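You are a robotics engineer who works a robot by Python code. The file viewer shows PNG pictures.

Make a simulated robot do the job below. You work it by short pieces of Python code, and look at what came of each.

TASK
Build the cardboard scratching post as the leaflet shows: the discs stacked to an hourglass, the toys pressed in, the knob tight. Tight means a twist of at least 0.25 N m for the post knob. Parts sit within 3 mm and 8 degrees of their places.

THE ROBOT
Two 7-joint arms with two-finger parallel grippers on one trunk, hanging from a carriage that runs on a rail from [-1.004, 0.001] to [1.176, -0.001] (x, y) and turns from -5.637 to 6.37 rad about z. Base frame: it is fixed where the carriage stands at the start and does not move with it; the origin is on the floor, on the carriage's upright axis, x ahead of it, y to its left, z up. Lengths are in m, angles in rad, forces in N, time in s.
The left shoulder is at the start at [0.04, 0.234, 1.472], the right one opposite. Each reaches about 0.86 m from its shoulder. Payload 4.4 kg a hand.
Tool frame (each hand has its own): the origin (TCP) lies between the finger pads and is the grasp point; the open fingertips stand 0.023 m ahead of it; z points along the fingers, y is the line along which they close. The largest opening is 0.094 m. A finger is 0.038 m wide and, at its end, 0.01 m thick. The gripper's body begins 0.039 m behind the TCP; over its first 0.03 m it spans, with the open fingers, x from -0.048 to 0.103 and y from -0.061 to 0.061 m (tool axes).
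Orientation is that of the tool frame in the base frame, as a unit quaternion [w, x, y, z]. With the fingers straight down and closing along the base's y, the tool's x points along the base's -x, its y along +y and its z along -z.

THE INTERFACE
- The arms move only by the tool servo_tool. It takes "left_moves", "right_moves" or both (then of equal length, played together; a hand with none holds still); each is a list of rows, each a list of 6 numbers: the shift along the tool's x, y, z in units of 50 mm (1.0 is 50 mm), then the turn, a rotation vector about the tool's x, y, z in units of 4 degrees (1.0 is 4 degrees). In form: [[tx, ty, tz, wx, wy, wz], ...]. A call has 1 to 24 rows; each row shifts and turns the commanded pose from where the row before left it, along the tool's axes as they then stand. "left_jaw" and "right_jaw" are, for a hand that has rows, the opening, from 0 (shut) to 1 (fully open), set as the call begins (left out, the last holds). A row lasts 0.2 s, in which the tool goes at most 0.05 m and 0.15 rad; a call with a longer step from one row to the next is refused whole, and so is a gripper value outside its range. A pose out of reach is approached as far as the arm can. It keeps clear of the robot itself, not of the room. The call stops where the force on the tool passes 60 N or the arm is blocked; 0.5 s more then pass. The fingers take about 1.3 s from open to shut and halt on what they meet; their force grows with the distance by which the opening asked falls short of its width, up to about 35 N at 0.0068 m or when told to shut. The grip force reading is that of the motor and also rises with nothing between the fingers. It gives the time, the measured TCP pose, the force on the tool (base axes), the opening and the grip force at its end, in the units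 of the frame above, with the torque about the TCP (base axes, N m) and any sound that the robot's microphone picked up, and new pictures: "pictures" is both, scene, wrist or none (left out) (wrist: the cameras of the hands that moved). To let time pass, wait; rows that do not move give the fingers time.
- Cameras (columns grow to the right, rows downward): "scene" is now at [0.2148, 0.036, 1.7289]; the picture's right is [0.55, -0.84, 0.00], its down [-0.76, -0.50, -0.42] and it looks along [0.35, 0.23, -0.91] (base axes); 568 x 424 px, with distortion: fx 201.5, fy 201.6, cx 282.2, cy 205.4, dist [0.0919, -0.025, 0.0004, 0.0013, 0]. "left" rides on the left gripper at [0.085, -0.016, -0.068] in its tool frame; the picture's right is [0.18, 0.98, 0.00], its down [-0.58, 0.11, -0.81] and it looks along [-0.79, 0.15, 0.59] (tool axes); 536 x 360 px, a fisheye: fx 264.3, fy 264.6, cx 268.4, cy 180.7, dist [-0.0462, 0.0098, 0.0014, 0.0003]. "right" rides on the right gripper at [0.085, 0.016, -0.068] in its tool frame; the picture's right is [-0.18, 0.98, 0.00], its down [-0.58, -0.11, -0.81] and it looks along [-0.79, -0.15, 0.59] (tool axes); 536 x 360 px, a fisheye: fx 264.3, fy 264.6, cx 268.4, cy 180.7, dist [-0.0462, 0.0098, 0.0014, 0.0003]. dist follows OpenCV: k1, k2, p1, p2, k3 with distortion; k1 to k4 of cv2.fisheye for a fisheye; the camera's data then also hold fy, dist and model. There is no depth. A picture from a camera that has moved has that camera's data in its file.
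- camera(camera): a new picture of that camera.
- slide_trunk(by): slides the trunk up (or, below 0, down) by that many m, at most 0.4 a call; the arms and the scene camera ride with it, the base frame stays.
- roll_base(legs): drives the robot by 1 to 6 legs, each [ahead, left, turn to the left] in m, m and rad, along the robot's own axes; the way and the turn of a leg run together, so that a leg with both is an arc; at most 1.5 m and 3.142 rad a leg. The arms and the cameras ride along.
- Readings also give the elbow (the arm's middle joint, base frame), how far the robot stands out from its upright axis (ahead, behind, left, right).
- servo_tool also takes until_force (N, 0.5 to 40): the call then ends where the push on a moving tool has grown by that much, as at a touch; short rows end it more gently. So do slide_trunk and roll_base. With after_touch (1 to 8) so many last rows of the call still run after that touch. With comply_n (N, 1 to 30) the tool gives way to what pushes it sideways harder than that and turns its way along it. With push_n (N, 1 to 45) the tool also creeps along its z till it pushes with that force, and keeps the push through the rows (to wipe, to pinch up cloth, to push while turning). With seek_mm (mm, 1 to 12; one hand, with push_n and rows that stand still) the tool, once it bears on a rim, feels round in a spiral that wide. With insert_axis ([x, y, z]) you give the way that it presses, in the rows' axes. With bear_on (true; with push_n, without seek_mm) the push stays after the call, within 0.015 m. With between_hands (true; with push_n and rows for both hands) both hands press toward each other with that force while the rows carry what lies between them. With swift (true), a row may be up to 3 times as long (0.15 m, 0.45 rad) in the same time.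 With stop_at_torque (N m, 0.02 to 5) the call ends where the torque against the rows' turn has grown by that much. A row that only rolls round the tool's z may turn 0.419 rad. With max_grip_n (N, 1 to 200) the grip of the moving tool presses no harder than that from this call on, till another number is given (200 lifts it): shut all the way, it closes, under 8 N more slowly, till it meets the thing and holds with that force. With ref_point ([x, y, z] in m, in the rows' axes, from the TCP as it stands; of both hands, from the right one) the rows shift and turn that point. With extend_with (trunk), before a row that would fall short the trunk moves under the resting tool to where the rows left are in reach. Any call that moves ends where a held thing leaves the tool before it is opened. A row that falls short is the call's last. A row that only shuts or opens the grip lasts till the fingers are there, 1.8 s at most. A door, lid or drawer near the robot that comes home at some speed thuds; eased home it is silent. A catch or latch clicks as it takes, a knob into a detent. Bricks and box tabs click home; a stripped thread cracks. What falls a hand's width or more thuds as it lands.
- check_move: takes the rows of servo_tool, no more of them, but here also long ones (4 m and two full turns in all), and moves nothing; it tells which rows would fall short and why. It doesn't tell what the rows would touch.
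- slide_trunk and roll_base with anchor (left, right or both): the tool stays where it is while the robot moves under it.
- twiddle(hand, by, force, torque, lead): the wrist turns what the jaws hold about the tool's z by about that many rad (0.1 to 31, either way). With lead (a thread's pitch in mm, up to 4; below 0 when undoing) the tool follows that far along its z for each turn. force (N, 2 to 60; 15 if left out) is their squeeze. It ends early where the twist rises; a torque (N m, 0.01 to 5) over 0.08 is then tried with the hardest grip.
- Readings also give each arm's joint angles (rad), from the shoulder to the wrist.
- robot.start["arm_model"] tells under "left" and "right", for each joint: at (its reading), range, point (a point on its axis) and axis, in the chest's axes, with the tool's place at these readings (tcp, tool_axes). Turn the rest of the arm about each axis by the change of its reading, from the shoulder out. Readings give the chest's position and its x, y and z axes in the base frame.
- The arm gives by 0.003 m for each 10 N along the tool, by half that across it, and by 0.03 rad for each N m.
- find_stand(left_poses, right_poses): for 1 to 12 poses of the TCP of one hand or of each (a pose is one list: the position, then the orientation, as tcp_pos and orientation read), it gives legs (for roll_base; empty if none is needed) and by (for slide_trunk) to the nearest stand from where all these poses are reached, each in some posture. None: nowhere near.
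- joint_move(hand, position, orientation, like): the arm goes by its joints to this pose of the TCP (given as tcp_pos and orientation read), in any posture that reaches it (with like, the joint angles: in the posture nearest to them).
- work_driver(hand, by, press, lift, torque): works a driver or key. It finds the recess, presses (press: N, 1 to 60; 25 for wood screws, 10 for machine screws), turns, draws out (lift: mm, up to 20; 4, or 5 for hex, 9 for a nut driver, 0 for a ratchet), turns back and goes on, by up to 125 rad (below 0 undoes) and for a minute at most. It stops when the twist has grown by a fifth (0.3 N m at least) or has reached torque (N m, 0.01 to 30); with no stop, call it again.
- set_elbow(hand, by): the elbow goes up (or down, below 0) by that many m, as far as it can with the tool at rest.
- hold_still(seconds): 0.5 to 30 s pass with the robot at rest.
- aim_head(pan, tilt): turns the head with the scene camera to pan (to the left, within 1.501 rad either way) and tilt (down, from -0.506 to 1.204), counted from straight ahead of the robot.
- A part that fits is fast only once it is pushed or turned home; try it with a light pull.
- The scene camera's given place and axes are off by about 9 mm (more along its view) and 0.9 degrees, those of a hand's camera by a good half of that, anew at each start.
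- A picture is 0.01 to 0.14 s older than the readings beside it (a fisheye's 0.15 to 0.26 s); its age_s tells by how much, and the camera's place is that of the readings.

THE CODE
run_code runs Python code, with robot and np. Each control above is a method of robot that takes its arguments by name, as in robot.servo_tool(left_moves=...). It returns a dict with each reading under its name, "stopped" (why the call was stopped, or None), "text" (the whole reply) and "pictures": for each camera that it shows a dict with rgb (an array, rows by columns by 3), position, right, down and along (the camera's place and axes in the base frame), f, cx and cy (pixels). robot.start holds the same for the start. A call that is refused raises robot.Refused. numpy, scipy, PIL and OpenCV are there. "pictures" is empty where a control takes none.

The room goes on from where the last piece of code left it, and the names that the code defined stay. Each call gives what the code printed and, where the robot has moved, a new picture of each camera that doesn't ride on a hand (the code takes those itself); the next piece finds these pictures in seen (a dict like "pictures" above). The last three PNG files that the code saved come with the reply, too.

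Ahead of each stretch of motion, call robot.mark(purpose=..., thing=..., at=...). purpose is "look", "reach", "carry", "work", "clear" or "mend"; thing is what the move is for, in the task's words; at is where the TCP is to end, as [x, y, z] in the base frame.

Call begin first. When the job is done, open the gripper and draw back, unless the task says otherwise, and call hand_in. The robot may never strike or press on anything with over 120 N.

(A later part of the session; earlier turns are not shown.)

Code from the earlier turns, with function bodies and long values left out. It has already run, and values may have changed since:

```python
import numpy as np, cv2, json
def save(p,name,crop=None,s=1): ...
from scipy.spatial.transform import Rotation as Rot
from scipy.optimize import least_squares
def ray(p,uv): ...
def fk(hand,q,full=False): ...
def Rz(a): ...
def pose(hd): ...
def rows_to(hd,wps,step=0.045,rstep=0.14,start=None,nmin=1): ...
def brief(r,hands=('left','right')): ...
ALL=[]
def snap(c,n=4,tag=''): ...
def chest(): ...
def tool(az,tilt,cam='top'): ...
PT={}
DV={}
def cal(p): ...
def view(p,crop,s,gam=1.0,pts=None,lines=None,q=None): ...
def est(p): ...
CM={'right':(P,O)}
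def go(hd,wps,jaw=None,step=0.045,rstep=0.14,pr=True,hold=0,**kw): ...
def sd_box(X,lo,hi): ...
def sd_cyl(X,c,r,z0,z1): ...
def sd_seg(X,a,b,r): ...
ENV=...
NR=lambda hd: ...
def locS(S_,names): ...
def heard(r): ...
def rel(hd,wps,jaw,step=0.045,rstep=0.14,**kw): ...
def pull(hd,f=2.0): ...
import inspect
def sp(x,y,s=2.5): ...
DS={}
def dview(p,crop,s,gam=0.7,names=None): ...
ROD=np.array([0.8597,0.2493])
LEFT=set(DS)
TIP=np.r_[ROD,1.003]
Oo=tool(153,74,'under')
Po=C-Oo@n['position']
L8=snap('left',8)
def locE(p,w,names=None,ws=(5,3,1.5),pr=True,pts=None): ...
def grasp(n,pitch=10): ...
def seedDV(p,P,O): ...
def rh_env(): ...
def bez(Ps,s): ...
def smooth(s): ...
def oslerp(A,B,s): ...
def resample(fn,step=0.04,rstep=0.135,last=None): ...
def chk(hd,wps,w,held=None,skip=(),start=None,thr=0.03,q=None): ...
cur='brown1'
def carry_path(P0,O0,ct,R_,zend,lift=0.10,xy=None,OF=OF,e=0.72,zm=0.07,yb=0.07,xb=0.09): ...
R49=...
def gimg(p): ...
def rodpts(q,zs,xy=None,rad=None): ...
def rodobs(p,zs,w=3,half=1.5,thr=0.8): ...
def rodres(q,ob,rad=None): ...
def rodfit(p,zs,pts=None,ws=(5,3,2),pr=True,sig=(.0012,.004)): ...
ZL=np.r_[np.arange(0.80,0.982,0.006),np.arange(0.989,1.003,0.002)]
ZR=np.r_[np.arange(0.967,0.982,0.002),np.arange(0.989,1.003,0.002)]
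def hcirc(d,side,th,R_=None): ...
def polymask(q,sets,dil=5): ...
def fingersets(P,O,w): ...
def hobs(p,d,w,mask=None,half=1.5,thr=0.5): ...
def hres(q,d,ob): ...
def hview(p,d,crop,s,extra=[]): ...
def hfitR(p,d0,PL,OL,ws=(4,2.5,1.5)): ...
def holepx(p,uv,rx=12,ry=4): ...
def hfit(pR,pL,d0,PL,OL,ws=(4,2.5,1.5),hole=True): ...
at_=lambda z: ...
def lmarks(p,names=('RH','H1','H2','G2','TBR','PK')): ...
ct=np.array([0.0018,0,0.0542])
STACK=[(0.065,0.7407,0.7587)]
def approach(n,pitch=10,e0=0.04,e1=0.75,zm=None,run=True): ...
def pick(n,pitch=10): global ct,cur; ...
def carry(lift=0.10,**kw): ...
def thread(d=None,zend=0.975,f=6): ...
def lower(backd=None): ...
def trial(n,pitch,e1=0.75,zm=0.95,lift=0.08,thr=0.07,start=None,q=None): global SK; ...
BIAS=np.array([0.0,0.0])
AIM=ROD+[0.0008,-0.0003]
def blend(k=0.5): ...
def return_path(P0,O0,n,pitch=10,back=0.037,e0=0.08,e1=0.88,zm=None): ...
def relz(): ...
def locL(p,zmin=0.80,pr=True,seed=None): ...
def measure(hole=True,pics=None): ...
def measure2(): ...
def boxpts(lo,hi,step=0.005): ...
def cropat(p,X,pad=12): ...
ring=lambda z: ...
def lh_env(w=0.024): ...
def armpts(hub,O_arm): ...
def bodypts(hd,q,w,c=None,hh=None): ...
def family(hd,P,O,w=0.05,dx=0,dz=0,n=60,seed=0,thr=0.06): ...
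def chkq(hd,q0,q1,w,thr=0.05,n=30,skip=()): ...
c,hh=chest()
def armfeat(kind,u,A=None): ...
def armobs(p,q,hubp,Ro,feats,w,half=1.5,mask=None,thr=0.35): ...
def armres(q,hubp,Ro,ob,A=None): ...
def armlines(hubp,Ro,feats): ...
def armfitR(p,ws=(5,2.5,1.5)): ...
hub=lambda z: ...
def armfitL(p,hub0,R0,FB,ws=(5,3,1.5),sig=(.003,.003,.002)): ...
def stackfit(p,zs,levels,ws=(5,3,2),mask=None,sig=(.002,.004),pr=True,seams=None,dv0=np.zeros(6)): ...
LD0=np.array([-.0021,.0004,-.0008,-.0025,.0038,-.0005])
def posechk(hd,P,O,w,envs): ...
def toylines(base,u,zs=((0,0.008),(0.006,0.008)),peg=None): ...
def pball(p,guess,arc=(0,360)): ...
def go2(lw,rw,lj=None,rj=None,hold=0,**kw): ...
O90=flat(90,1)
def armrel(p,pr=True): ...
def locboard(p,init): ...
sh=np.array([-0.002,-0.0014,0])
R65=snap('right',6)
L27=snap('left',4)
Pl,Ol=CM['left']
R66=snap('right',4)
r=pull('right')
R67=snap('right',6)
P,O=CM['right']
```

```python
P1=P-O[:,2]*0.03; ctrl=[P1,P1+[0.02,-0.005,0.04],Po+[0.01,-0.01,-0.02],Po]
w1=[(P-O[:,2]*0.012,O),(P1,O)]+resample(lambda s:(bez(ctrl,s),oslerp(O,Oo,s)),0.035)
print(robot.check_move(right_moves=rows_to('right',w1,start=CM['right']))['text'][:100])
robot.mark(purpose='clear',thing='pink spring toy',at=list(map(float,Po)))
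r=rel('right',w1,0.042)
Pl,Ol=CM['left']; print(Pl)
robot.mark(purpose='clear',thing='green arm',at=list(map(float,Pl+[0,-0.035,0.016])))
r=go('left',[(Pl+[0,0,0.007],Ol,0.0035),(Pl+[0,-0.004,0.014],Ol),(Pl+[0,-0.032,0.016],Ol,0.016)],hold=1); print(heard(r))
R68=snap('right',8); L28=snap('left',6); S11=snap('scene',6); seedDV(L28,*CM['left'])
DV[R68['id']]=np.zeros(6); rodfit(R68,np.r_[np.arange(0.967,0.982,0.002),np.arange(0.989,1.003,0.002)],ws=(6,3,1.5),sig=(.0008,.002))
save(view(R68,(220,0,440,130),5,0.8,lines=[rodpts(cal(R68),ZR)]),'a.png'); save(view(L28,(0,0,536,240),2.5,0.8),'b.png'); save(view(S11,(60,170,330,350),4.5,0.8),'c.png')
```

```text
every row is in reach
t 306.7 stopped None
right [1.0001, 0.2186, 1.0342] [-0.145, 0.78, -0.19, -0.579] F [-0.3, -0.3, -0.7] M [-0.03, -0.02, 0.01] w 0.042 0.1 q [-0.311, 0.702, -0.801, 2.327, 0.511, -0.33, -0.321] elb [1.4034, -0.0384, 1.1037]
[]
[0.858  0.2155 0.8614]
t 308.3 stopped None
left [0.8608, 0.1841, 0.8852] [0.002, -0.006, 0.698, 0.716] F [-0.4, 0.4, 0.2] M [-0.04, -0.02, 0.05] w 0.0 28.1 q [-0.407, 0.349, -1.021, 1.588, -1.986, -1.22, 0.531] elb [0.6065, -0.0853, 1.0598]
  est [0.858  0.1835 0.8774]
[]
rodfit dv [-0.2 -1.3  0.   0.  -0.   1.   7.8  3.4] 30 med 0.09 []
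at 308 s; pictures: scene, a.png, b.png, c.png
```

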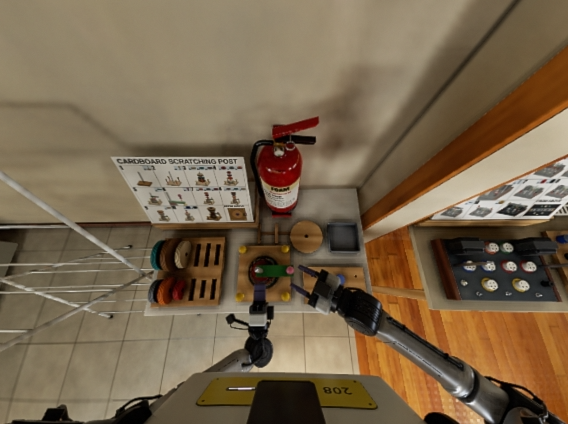

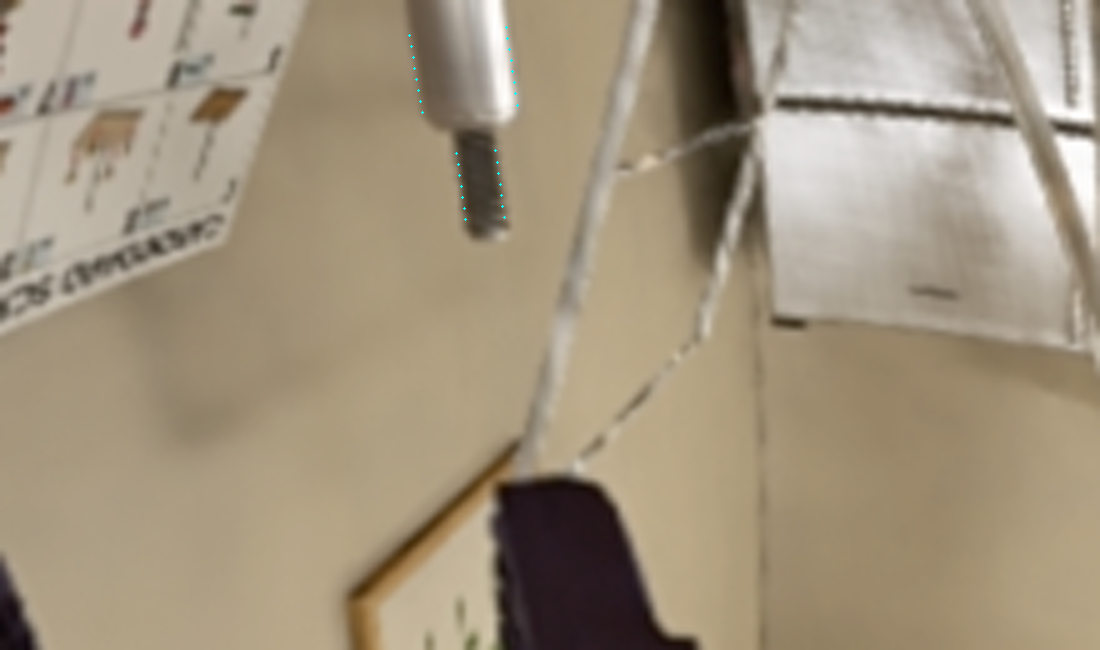

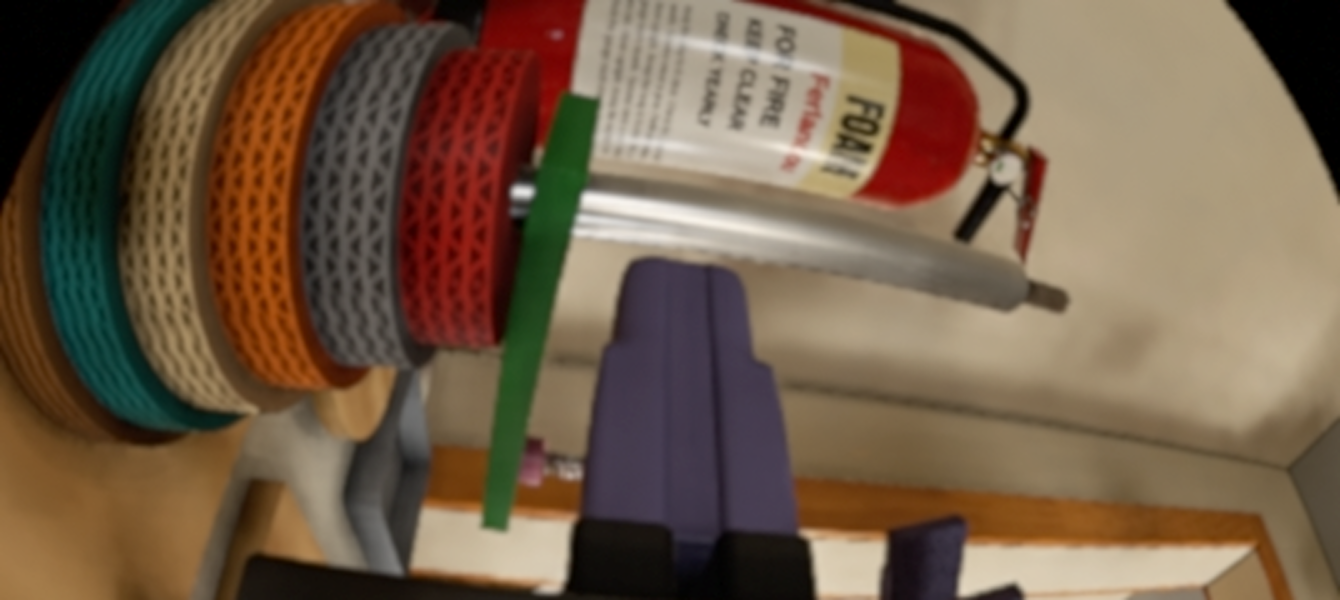

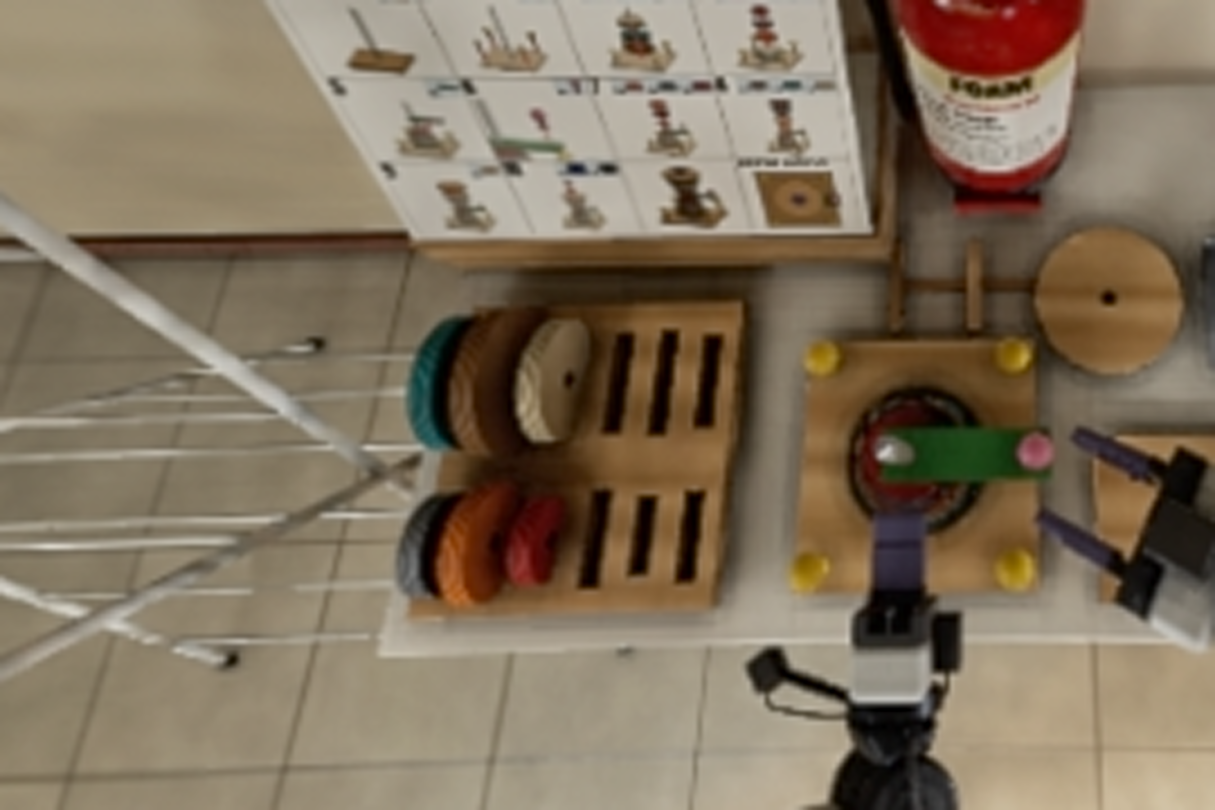

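```python
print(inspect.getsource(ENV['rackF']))
R49_=R49; R49=R68
DV[L28['id']]=LD0.copy(); CM['left']=est(L28); print(CM['left'][0],np.degrees(Rot.from_matrix(CM['left'][1]@O90.T).as_rotvec())); CM['right']=pose('right'); rh_env()
locS(S11,['RH'])
G=np.array(np.meshgrid(np.arange(0.34,0.39,0.004),np.arange(-0.1,0.62,0.008),np.arange(0.6,1.4,0.008))).reshape(3,-1).T
dF=np.minimum(ENV['rackF'](G),ENV['rackB'](G)); RKP=G[dF<dF.min()+0.005]; print(len(RKP),RKP.min(0),RKP.max(0),dF.min())
save(view(S11,(0,130,284,424),3.5,0.8,lines=[RKP]),'a.png'); save(view(ALL[2],(0,100,400,424),3,0.8,lines=[RKP]),'b.png'); save(view(ALL[10],(300,0,536,360),3,0.8,lines=[RKP[RKP[:,1]>0.26]]),'c.png')
```

```text
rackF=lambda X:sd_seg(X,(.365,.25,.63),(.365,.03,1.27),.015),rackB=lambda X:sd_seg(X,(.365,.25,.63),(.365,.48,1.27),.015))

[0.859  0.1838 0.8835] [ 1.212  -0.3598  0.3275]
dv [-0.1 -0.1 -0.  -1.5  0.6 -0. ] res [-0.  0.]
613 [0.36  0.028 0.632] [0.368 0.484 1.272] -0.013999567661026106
at 308 s; pictures: a.png, b.png, c.png
```

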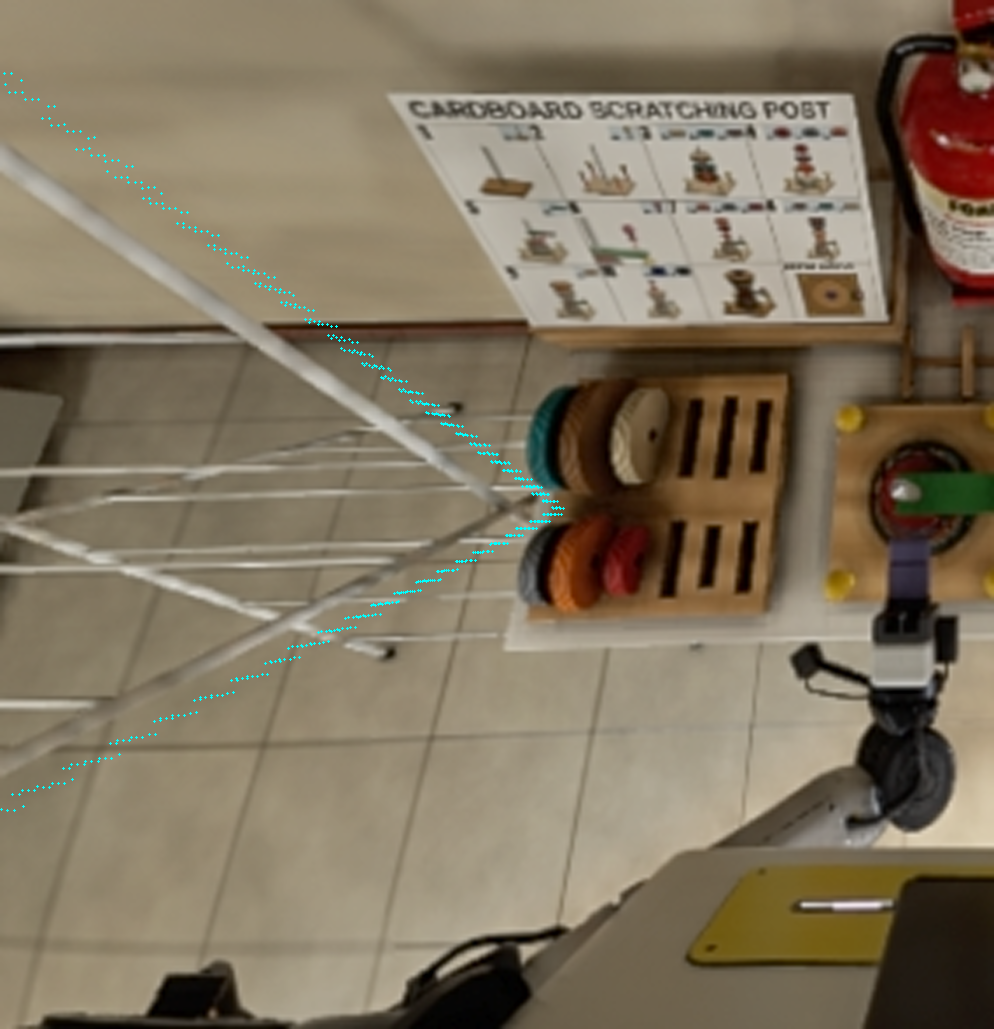

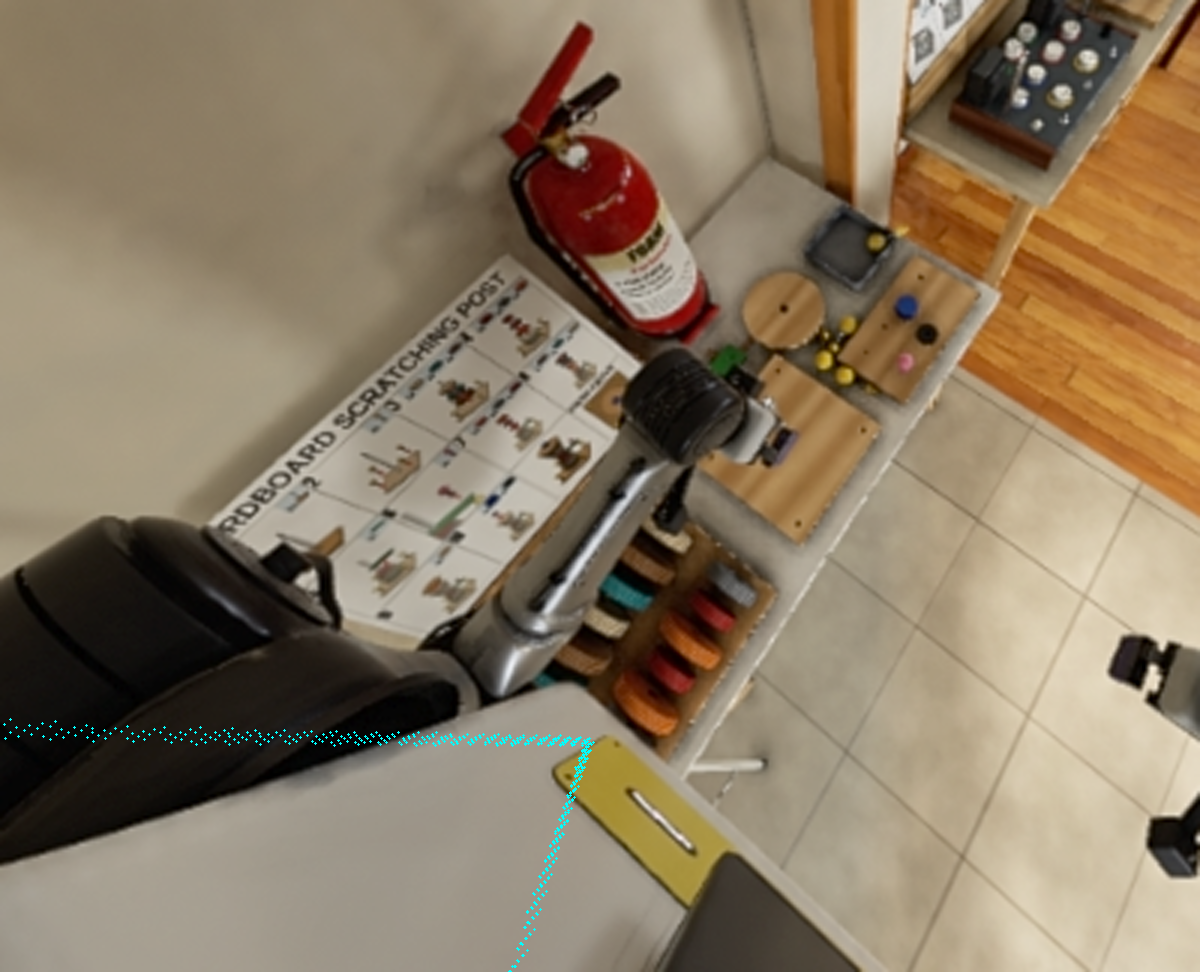

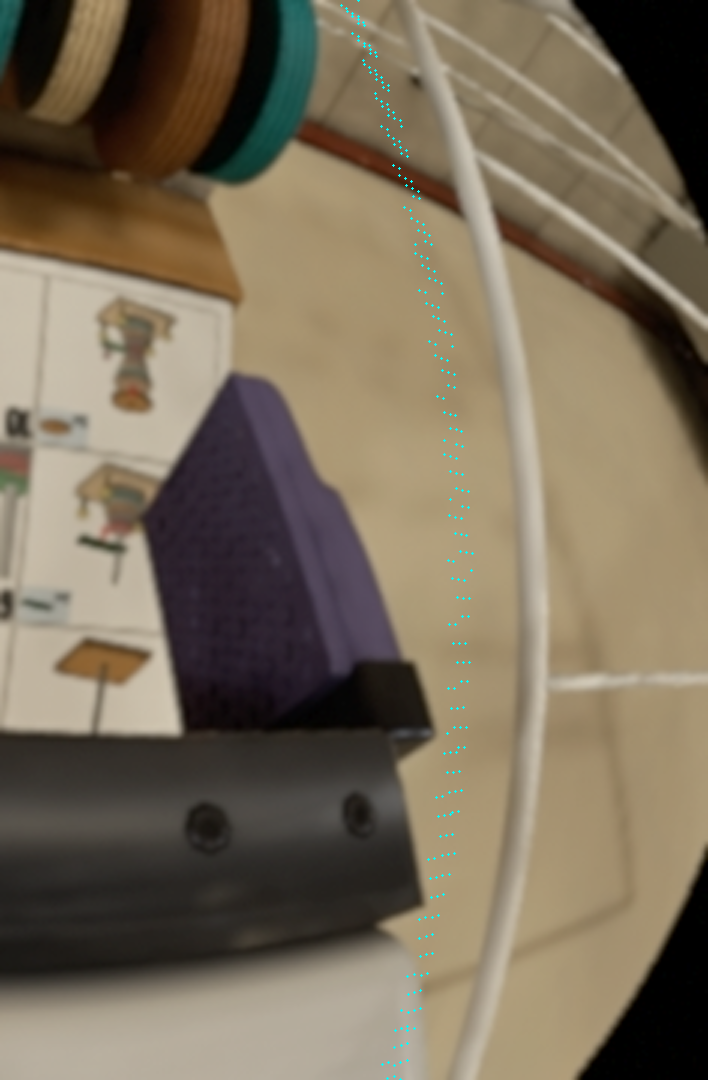

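```python
o1=np.array([0,130]); o2=np.array([300,0]); o3=np.array([220,0])
BW=[(S11,o1+sp(*u,3.5)) for u in((3,157),(240,325),(500,505))]+[(ALL[10],o2+sp(*u,3)) for u in((406,3),(470,180),(531,480),(535,680),(465,1075))]+[(L8,sp(*u)) for u in((1215,220),(1255,500),(1215,880))]+[(R68,o3+sp(*u,5)) for u in((644,5),(562,330))]
FW=[(S11,o1+sp(*u,3.5)) for u in((3,765),(280,620),(525,500))]+[(R68,o3+sp(*u,5)) for u in((983,5),(1042,180),(1090,335))]
def lres(A,B,obs):
    o=[]
    for p,uv in obs:
        q=cal(p); d=ray(q,uv); n=np.cross(d,B-A); o.append((q['position']-A)@n/np.linalg.norm(n))
    return o
def mkl(x): return (np.array([x[0],x[2],0.65]),np.array([x[1],x[3],1.25])),(np.array([x[0],x[4],0.65]),np.array([x[1],x[5],1.25]))
s=least_squares(lambda x:np.r_[lres(*mkl(x)[0],BW),lres(*mkl(x)[1],FW),0.05*(x[0]-x[1])],[.33,.33,.25,.45,.25,.05],x_scale=.01); print(s.x,np.round(s.fun*1000,1))
(A1,B1),(A2,B2)=mkl(s.x)
ENV['rackB']=lambda X:sd_seg(X,A1,A1+(B1-A1)*1.4,0.018); ENV['rackF']=lambda X:sd_seg(X,A2,A2+(B2-A2)*1.4,0.018)
STACK.append((0.029,0.8487,0.8587))
for n,pitch,e1 in(('red2',-5,0.65),('grey2',-5,0.6)): trial(n,pitch,e1,zm=0.96,lift=0.10)
```

```text
[0.3224 0.3508 0.2454 0.4414 0.2591 0.0579] [ 1.  -0.2 -2.2  0.3  0.8 -1.2 -1.  -1.3  1.8  2.9 -2.8 -1.   2.5 -3.   1.3  0.1 -2.4  1.9  1.9 -1.4]
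red2 -5 0.65
20 wps; margin 0.14 (J4) minJ2 0.35 min|J6| 1.19 q [-0.51  0.45  0.1   1.72  0.47 -1.33 -0.01] {'discs': '0.004 finger @19'}
    elbow [ 0.5459 -0.0918  1.0882]
21 wps; margin 0.09 (J4) minJ2 0.34 min|J6| 1.06 q [-0.53  0.34 -0.92  2.08 -1.84 -1.08  0.08] {'discs': '0.010 finger @0'}
grey2 -5 0.6
21 wps; margin 0.14 (J4) minJ2 0.35 min|J6| 1.19 q [-0.51  0.58  0.18  1.6   0.63 -1.27 -0.12] {'rackF': '0.034 wrist @20', 'discs': '0.004 finger @20'}
    elbow [ 0.5014 -0.0797  1.1114]
21 wps; margin 0.08 (J4) minJ2 0.28 min|J6| 0.95 q [-0.61  0.28 -0.83  2.08 -1.92 -0.98  0.12] {'rackF': '0.034 wrist @0', 'discs': '0.010 finger @0'}
at 308 s; pictures: none, as the robot has not moved
```

```python
JW=0.028
def approach(n,pitch=10,e0=0.04,e1=0.75,zm=None,run=True):
    wps=return_path(*CM['left'],n,pitch,e0=e0,e1=e1,zm=zm or max(0.96,CM['left'][0][2])); qe=chk('left',wps,0.03,thr=0.03)
    rows=rows_to('left',wps,0.049,0.149,start=CM['left']); txt=robot.check_move(left_moves=rows)['text']
    if not txt.startswith('every row') or len(rows)>23 or min([v[0] for v in chk.best.values()]+[1])<0.006 or not run: print('NOT RUN',len(rows),txt[:300]); return False
    G,Og,off=grasp(n,pitch); robot.mark(purpose='reach',thing=n[:-1]+' disc',at=list(map(float,G)))
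    r=go('left',wps,jaw=JW,step=0.049,rstep=0.149,hold=1); print(heard(r))
    p=snap('left',6); DV[p['id']]=np.array([-.0005,.0003,-.001,0,0,-.001]); P,O=locE(p,JW,ws=(7,4,2)); print('off',np.round((P-CM['left'][0])*1000,1),'vs reading',np.round((P-pose('left')[0])*1000,1),np.round(np.degrees(Rot.from_matrix(O@Og.T).as_rotvec()),2))
    approach.p=p; approach.PO=(P,O); save(dview(p,(60,0,500,240),2.5,names=sorted(LEFT)),'a.png'); return not r['stopped']
STACK[-1]=(0.029,0.8487,0.863)
approach('red2',pitch=-4,e1=0.65,zm=0.95)
```

```text
19 wps; margin 0.16 (J4) minJ2 0.35 min|J6| 1.19 q [-0.56  0.51  0.11  1.85  0.51 -1.38  0.06] {'stack': '0.019 finger @0', 'garm': '0.027 finger @0', 'discs': '0.007 finger @18'}
t 312.7 stopped None
left [0.5317, 0.1956, 0.8331] [-0.024, -0.705, 0.708, -0.023] F [0.1, -0.3, 0.6] M [0.01, 0.0, 0.01] w 0.0281 0.1 q [-0.564, 0.506, 0.105, 1.862, 0.504, -1.381, 0.061] elb [0.5281, -0.1031, 1.1038]
  est [0.5294 0.1949 0.8323]
[]
locE dv [ 0.3  0.2 -1.9  0.   1.8 -4.7] 312 med 0.57
off [ 3.3 -1.  -0.2] vs reading [ 1.  -1.7 -1. ] [ 0.09  0.16 -0.59]
at 313 s; pictures: scene, a.png
```

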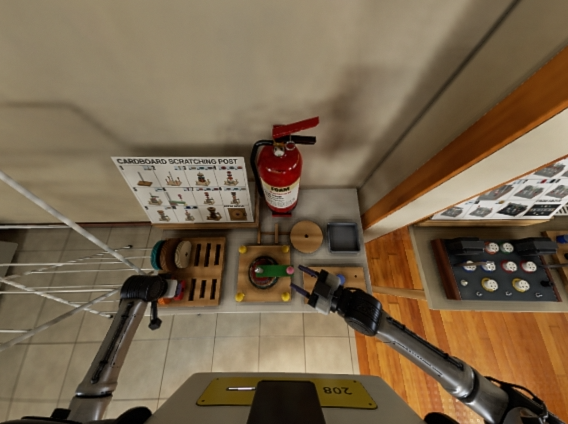

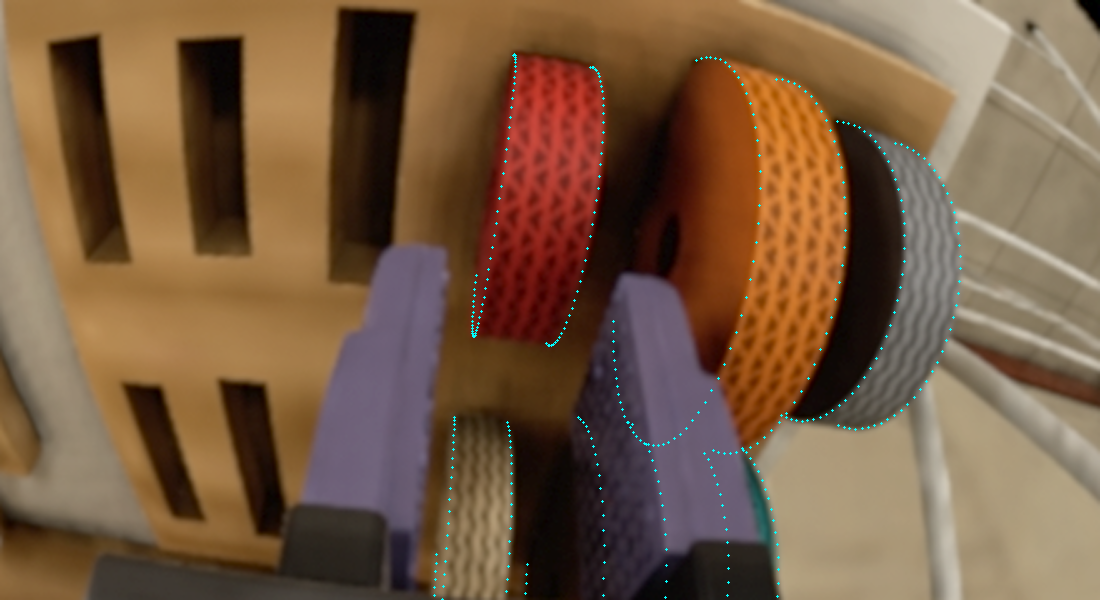

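```python
ZH=1.022
if pick('red2',-4) and carry(lift=0.07,xy=AIM,yb=0.09): d=measure(hole=False); blend()
```

```text
t 315.0 stopped None
left [0.5284, 0.1926, 0.7967] [0.022, 0.709, -0.705, 0.027] F [1.0, 0.3, 1.3] M [0.01, -0.07, -0.05] w 0.0178 20.6 q [-0.524, 0.483, 0.075, 1.731, 0.497, -1.292, 0.026] elb [0.5377, -0.0923, 1.0945]
locE dv [ 0.3  1.  -0.3 -0.1  2.9  0.6] 166 med 0.48
grasp off [-0.3 -0.1  0.3] [ 0.08 -0.3   0.42]
ct [-0.0001 -0.0001  0.0373]
21 wps; margin 0.14 (J4) minJ2 0.33 min|J6| 1.06 q [-0.54  0.33 -0.92  2.08 -1.85 -1.08  0.08] {'discs': '0.009 finger @0', 'rod': '0.011 finger @20'}
t 319.9 stopped None
left [0.8642, 0.2134, 1.024] [-0.037, -0.038, 0.706, 0.706] F [0.0, -0.3, -0.1] M [0.0, 0.0, 0.0] w 0.0177 20.7 q [-0.543, 0.333, -0.911, 2.086, -1.85, -1.068, 0.084] elb [0.6098, -0.1255, 1.0774]
  est [0.8644 0.2119 1.022 ]
[]
rodfit dv [-0.2 -1.2  0.   0.1 -0.   0.9  7.8  3.3] 28 med 0.05 []
Traceback (most recent call last):
  File "code142", line 5, in locL
    rodfit(p,zs,lmarks(p),ws=(4,2.5),pr=False); s=rodfit(p,zs,lmarks(p),ws=(2,),pr=False); n=len(rodobs(p,zs,2,thr=2.0)); sc_=n-s.cost*0.5
    ~~~~~~^^^^^^^^^^^^^^^^^^^^^^^^^^^^^^^^^^^^
  File "code119", line 27, in rodfit
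    s=least_squares(f,np.r_[DV[p['id']],RODR],loss='soft_l1',f_scale=0.7,x_scale=0.001); DV[p['id']]=s.x[:6]
  File "code119", line 24, in f
    q=adj(p,MNT[p['cam']],d[:6]); o=[rodres(q,ob,list(d[6:8]))/0.8,d[:6]/np.array([sig[0]]*3+[sig[1]]*3),(d[6:]-RODR)/0.001]
                                     ~~~~~~^^^^^^^^^^^^^^^^^^^
  File "code119", line 18, in rodres
    return ((proj(q,X)-np.array([o[2] for o in ob]))*np.array([o[3] for o in ob])).sum(1)
             ~~~~~~~~~^~~~~~~~~~~~~~~~~~~~~~~~~~~~~
ValueError: operands could not be broadcast together with shapes (0,2) (0,)
at 320 s; pictures: scene, a.png
```

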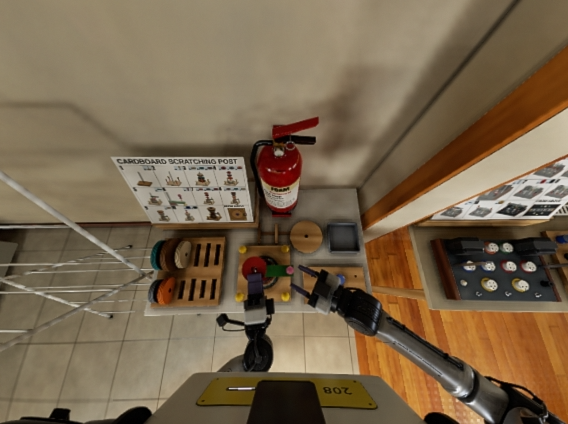

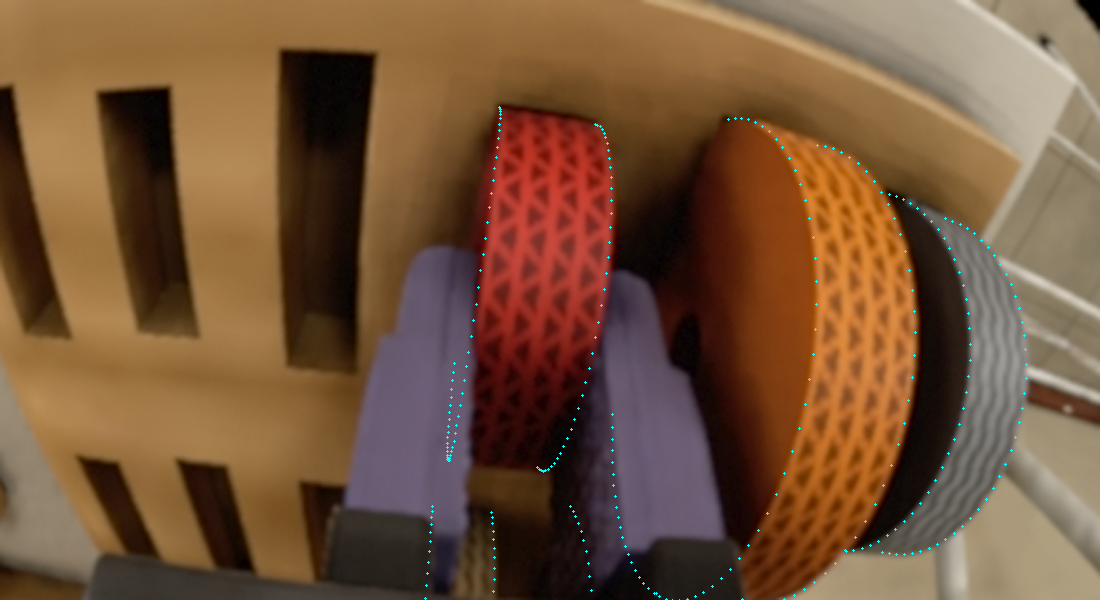

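```python
lmarks.__defaults__=(('RH','H1','H2'),)
p=ALL[-2]; DV[p['id']]=LD0.copy(); print(p['cam'],lmarks(p)); save(view(p,(0,0,536,360),2.2,0.8,pts={k:PT[k] for k in('RH','H1','H2','TBR','W','KN','e1','e2')},lines=[rodpts(cal(p),ZL)]),'a.png')
d=measure(False,(ALL[-2],ALL[-1])); blend()
```

```text
left {'RH': array([ 71.9774, 150.155 ]), 'H1': array([ 28.195 , 244.4229]), 'H2': array([ 48.2262, 264.3748])}
rodfit dv [-0.2 -1.2  0.   0.1 -0.   0.9  7.8  3.3] 28 med 0.05 []
rodfit dv [-2.4  0.3 -0.1 -0.6  3.1 -0.   7.8  3.4] 32 med 0.16 [-0.4  0.2  0.1  0.1  0.1 -0.1]
left est [-2.8 -0.8] z 1.0224 [-0.06  0.07 -0.03]
two-view est [-2.9 -1. ]
disc off [-2.5 -1.3] z 1.0226 (dzL -0.3) R 34.8 T 17.7 tilt [ 0.49 -0.01] 117 78 med 0.08 0.31 hole res [-0.02 -0.05] a 8.9
ct now [-0.0002  0.0002  0.0368]
use [-2.8 -1.2]
at 320 s; pictures: a.png, b.png, c.png
```

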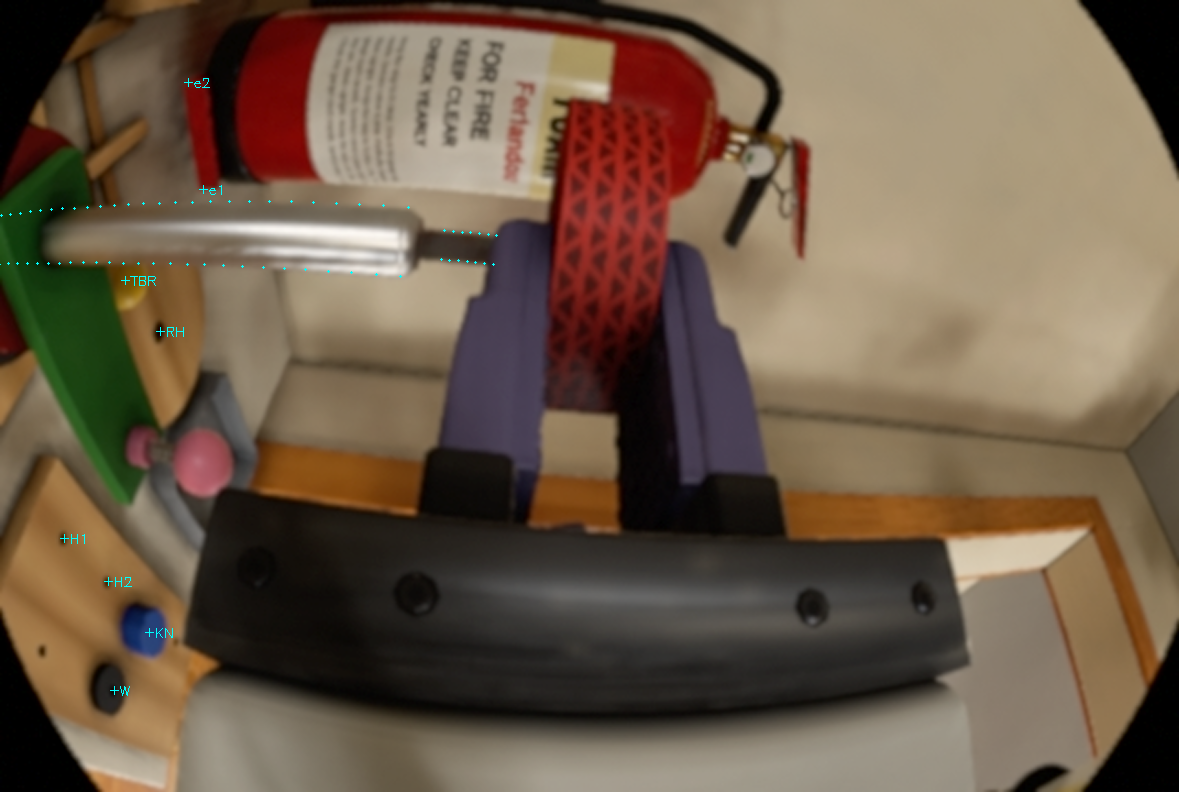

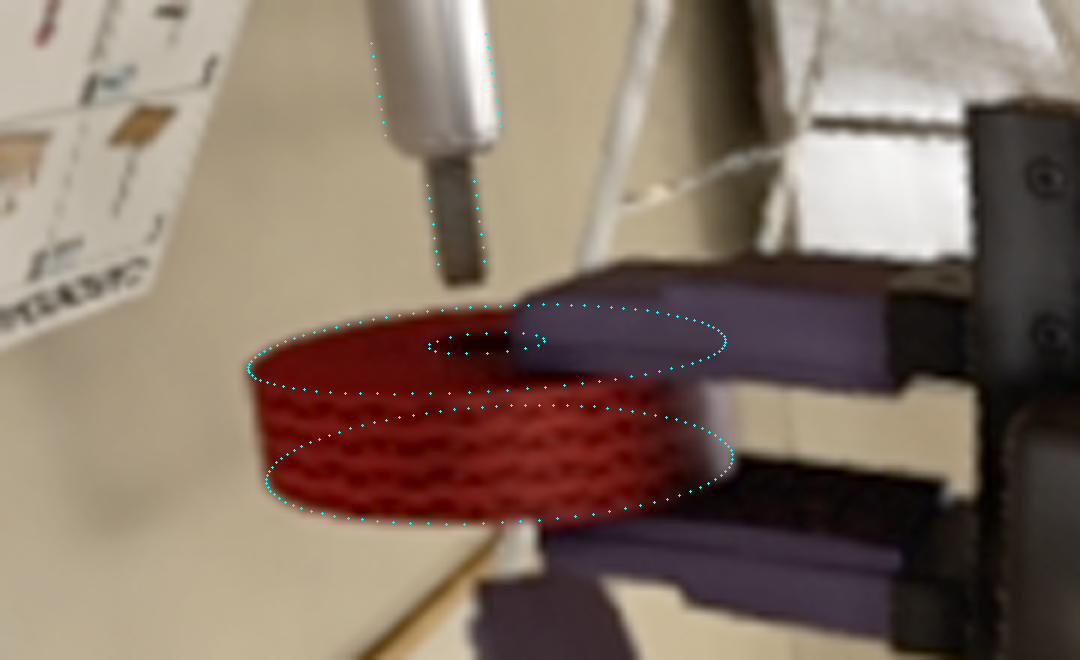

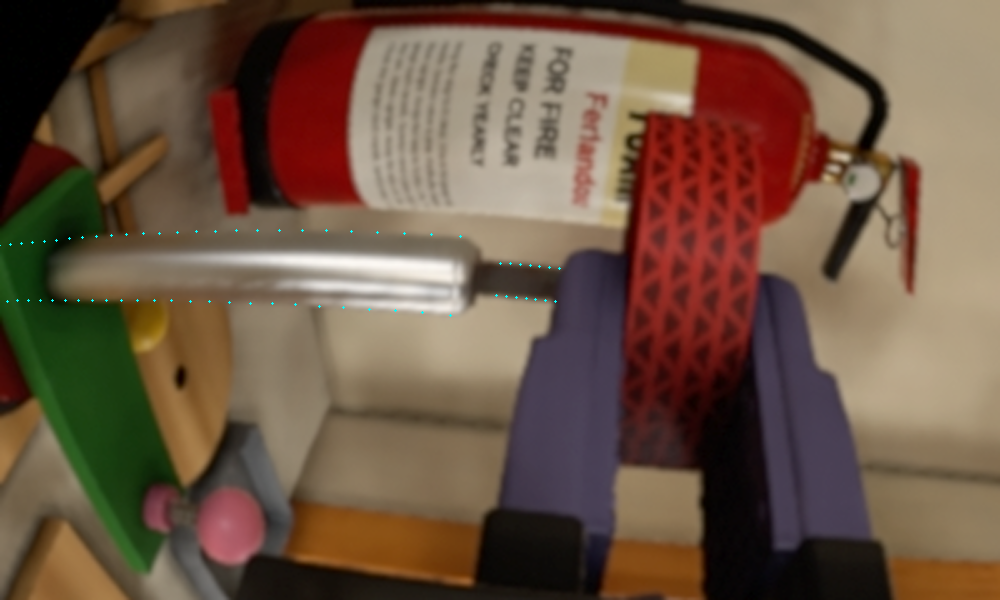

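```python
def thread(d=None,zend=0.975,f=6):
    P1,O1=measure.v[:2]; d=measure.v[2] if d is None else d
    CM['left']=(P1,O1); sh=np.r_[ROD+BIAS-d[:2],0]; z=d[2]; zend=max(zend,relz()[0])
    robot.mark(purpose='carry',thing=cur[:-1]+' disc',at=list(map(float,P1+sh+[0,0,relz()[0]-z])))
    dz1=-0.007 if z>1.01 else 0
    w=[(P1+sh+[0,0,dz1],O1,0.005),(P1+sh+[0,0,zend-z],O1,0.005)]
    r=go('left',w,until_force=f,comply_n=1.5); print(heard(r)); thread.z=z+CM['left'][0][2]-P1[2]; print('z',thread.z); return not r['stopped']
ok=thread(blend()) and lower()
```

```text
use [-2.8 -1.2]
t 322.6 stopped None
left [0.8654, 0.2133, 0.9765] [-0.036, -0.039, 0.706, 0.706] F [0.0, -0.7, 0.6] M [0.01, 0.03, 0.04] w 0.0177 20.2 q [-0.497, 0.321, -0.915, 1.922, -1.885, -1.107, 0.22] elb [0.6164, -0.1118, 1.0679]
  est [0.862  0.2112 0.975 ]
[]
z 0.9751392867909168
t 324.2 stopped None
left [0.866, 0.2135, 0.8935] [-0.037, -0.038, 0.706, 0.707] F [0.4, 0.0, -0.8] M [0.01, 0.02, 0.0] w 0.0177 20.4 q [-0.412, 0.276, -0.934, 1.609, -1.944, -1.185, 0.456] elb [0.6348, -0.0856, 1.0512]
  est [0.8626 0.2114 0.892 ]
[]
t 325.6 stopped None
left [0.8697, 0.1785, 0.8953] [-0.037, -0.038, 0.707, 0.705] F [-0.1, 1.1, -0.1] M [-0.03, 0.05, -0.01] w 0.0236 0.0 q [-0.463, 0.279, -0.965, 1.611, -1.984, -1.236, 0.466] elb [0.6321, -0.1029, 1.0586]
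[]
at 326 s; pictures: scene, a.png
```

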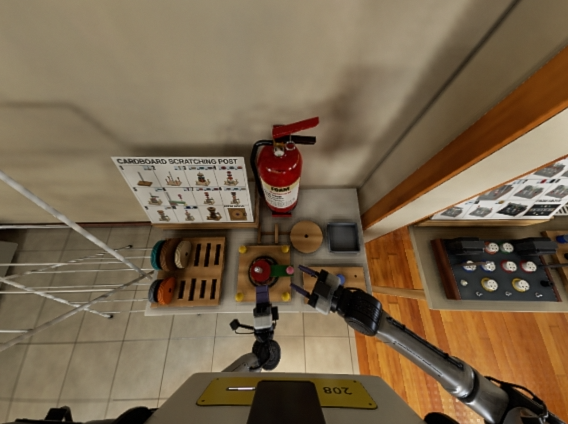

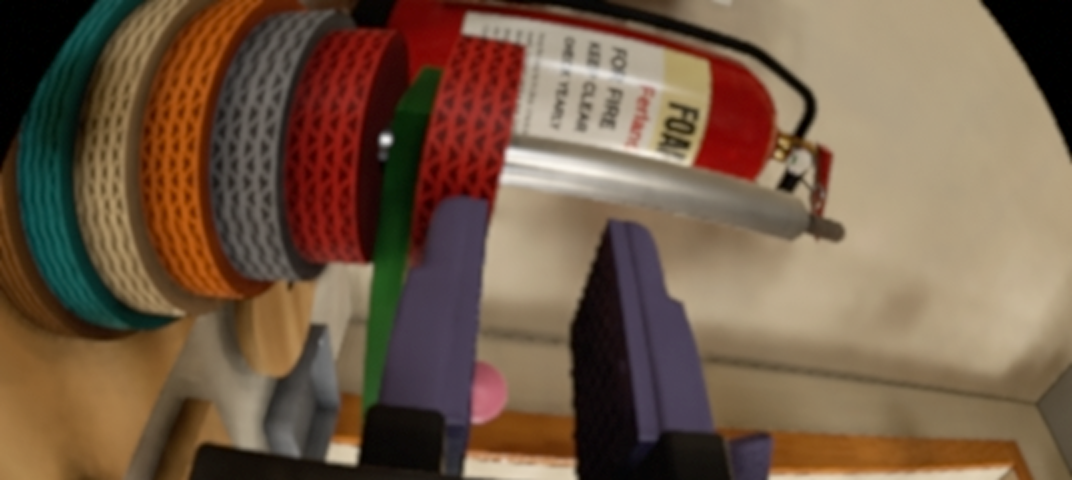

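```python
BACK=0.045
def return_path(P0,O0,n,pitch=10,back=None,e0=0.08,e1=0.88,zm=None):
    G,Og,off=grasp(n,pitch); pre=G-Og[:,2]*(back or BACK)
    zm=zm or max(0.93,P0[2]-0.01)
    ctrl=[P0,np.r_[P0[0]-0.005,P0[1]-0.035,max(P0[2]+0.02,0.90)],np.r_[0.76,0.17,zm],np.r_[pre[0]+0.02,0.5*pre[1]+0.13,zm+0.01],np.r_[pre[0],pre[1]-0.01,max(pre[2]+0.05,0.91)],pre]
    def fn(s):
        u=(s-e0)/(e1-e0); return bez(ctrl,s),oslerp(O0,Og,np.clip(0.3*smooth(u)+0.7*u,0,1))
    return resample(fn,0.04,0.143)
def pick(n,pitch=10):
    global ct,cur
    CM['left']=approach.PO; G,Og,off=grasp(n,pitch)
    robot.mark(purpose='reach',thing=n[:-1]+' disc',at=list(map(float,G)))
    r=go('left',[(G-Og[:,2]*(BACK-0.010),Og,0.016),(G,Og,0.014)],pr=False)
    if r['stopped'] or np.linalg.norm(r['left_wrist_force'])>4: brief(r,('left',)); return False
    r=go('left',[],jaw=0.0,max_grip_n=20,pr=False); brief(r,('left',))
    p=snap('left',4); seedDV(p,*CM['left']); P,O=locE(p,0.018,ws=(5,3,2)); print('grasp off',np.round((P-G)*1000,1),np.round(np.degrees(Rot.from_matrix(O@Og.T).as_rotvec()),2))
    pick.p=p; save(dview(p,(60,0,500,240),2.5,names=sorted(LEFT)),'a.png')
    if not 0.0155<r['left_gripper_width']<0.0195: return False
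    CM['left']=(P,O); cur=n; ct=O.T@(DS[n][:3]-P); print('ct',ct); ct[1]=0; LEFT.discard(n); return True
approach('grey2',pitch=-5,e1=0.6,zm=0.95)
```

```text
19 wps; margin 0.15 (J4) minJ2 0.28 min|J6| 1.19 q [-0.54  0.53  0.31  1.74  0.61 -1.43 -0.16] {'stack': '0.020 finger @0', 'discs': '0.012 finger @18'}
t 330.0 stopped None
left [0.4494, 0.1995, 0.85] [-0.029, -0.705, 0.708, -0.032] F [0.0, 0.4, -0.3] M [-0.02, 0.01, -0.02] w 0.0273 0.1 q [-0.538, 0.517, 0.316, 1.756, 0.602, -1.445, -0.168] elb [0.5168, -0.0906, 1.1065]
  est [0.4454 0.1975 0.8492]
[]
locE dv [-0.   0.9 -2.  -0.4 -7.1  1.9] 227 med 0.50
off [ 3.2 -0.5 -0.7] vs reading [-0.8 -2.6 -1.6] [-0.08 -0.71 -0.15]
at 330 s; pictures: scene, a.png
```

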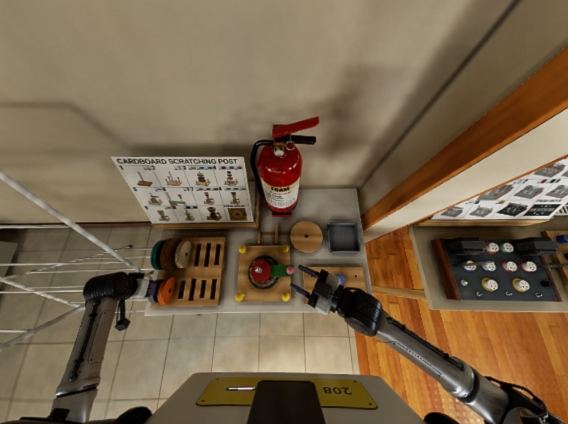

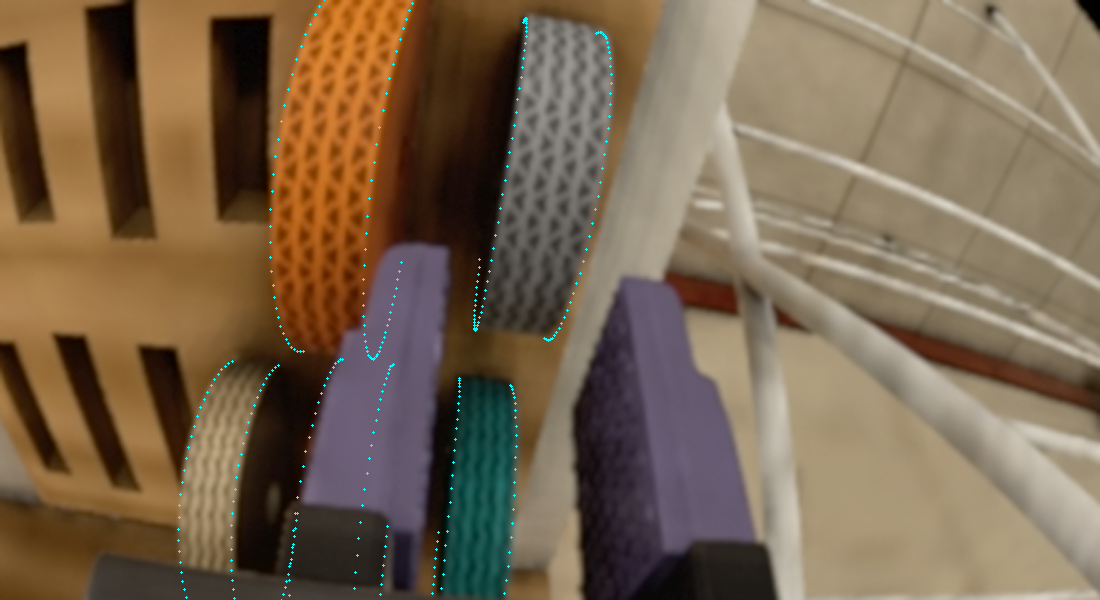

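```python
AIM=ROD+[0.002,0.0003]
if pick('grey2',-5) and carry(lift=0.095,xy=AIM,yb=0.09): d=measure(hole=False); blend()
```

```text
t 332.6 stopped None
left [0.4451, 0.1956, 0.8057] [0.032, 0.707, -0.706, 0.029] F [0.9, -1.1, 0.3] M [0.0, -0.09, -0.06] w 0.0176 20.5 q [-0.487, 0.494, 0.265, 1.606, 0.567, -1.333, -0.208] elb [0.5242, -0.0787, 1.0932]
locE dv [ 0.   2.  -0.3 -0.6 -1.7  3.4] 139 med 0.36
grasp off [-0.   1.7  0.3] [-0.1   0.03  0.14]
ct [ 0.0016 -0.      0.0405]
21 wps; margin 0.09 (J4) minJ2 0.22 min|J6| 0.86 q [-0.66  0.23 -0.78  2.08 -1.98 -0.92  0.15] {'discs': '0.010 finger @0', 'rod': '0.014 finger @19'}
t 337.3 stopped None
left [0.8675, 0.2099, 1.0194] [-0.042, -0.035, 0.704, 0.708] F [0.7, -1.0, -1.0] M [0.01, 0.02, 0.05] w 0.0175 20.5 q [-0.653, 0.229, -0.78, 2.068, -1.976, -0.925, 0.148] elb [0.6449, -0.1638, 1.0898]
  est [0.8675 0.2095 1.022 ]
[]
rodfit dv [-0.2 -1.1  0.   0.  -0.   0.9  7.7  3.4] 28 med 0.11 []
rodfit dv [-3.4  0.6 -0.3 -0.9  1.9  0.8  7.8  3.3] 25 med 0.15 [-0.2  0.2  0.1  0.  -0.  -0.1]
left est [-0.9  0.5] z 1.0190 [0.15 0.75 0.25]
two-view est [-0.9  0.4]
disc off [-0.8  0. ] z 1.0199 (dzL -0.3) R 41.0 T 17.7 tilt [ 1.1  -0.15] 134 74 med 0.11 0.69 hole res [-0.   -0.05] a 8.9
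ct now [0.0015 0.0009 0.04  ]
use [-1.   0.1]
at 337 s; pictures: scene, a.png, b.png, c.png
```

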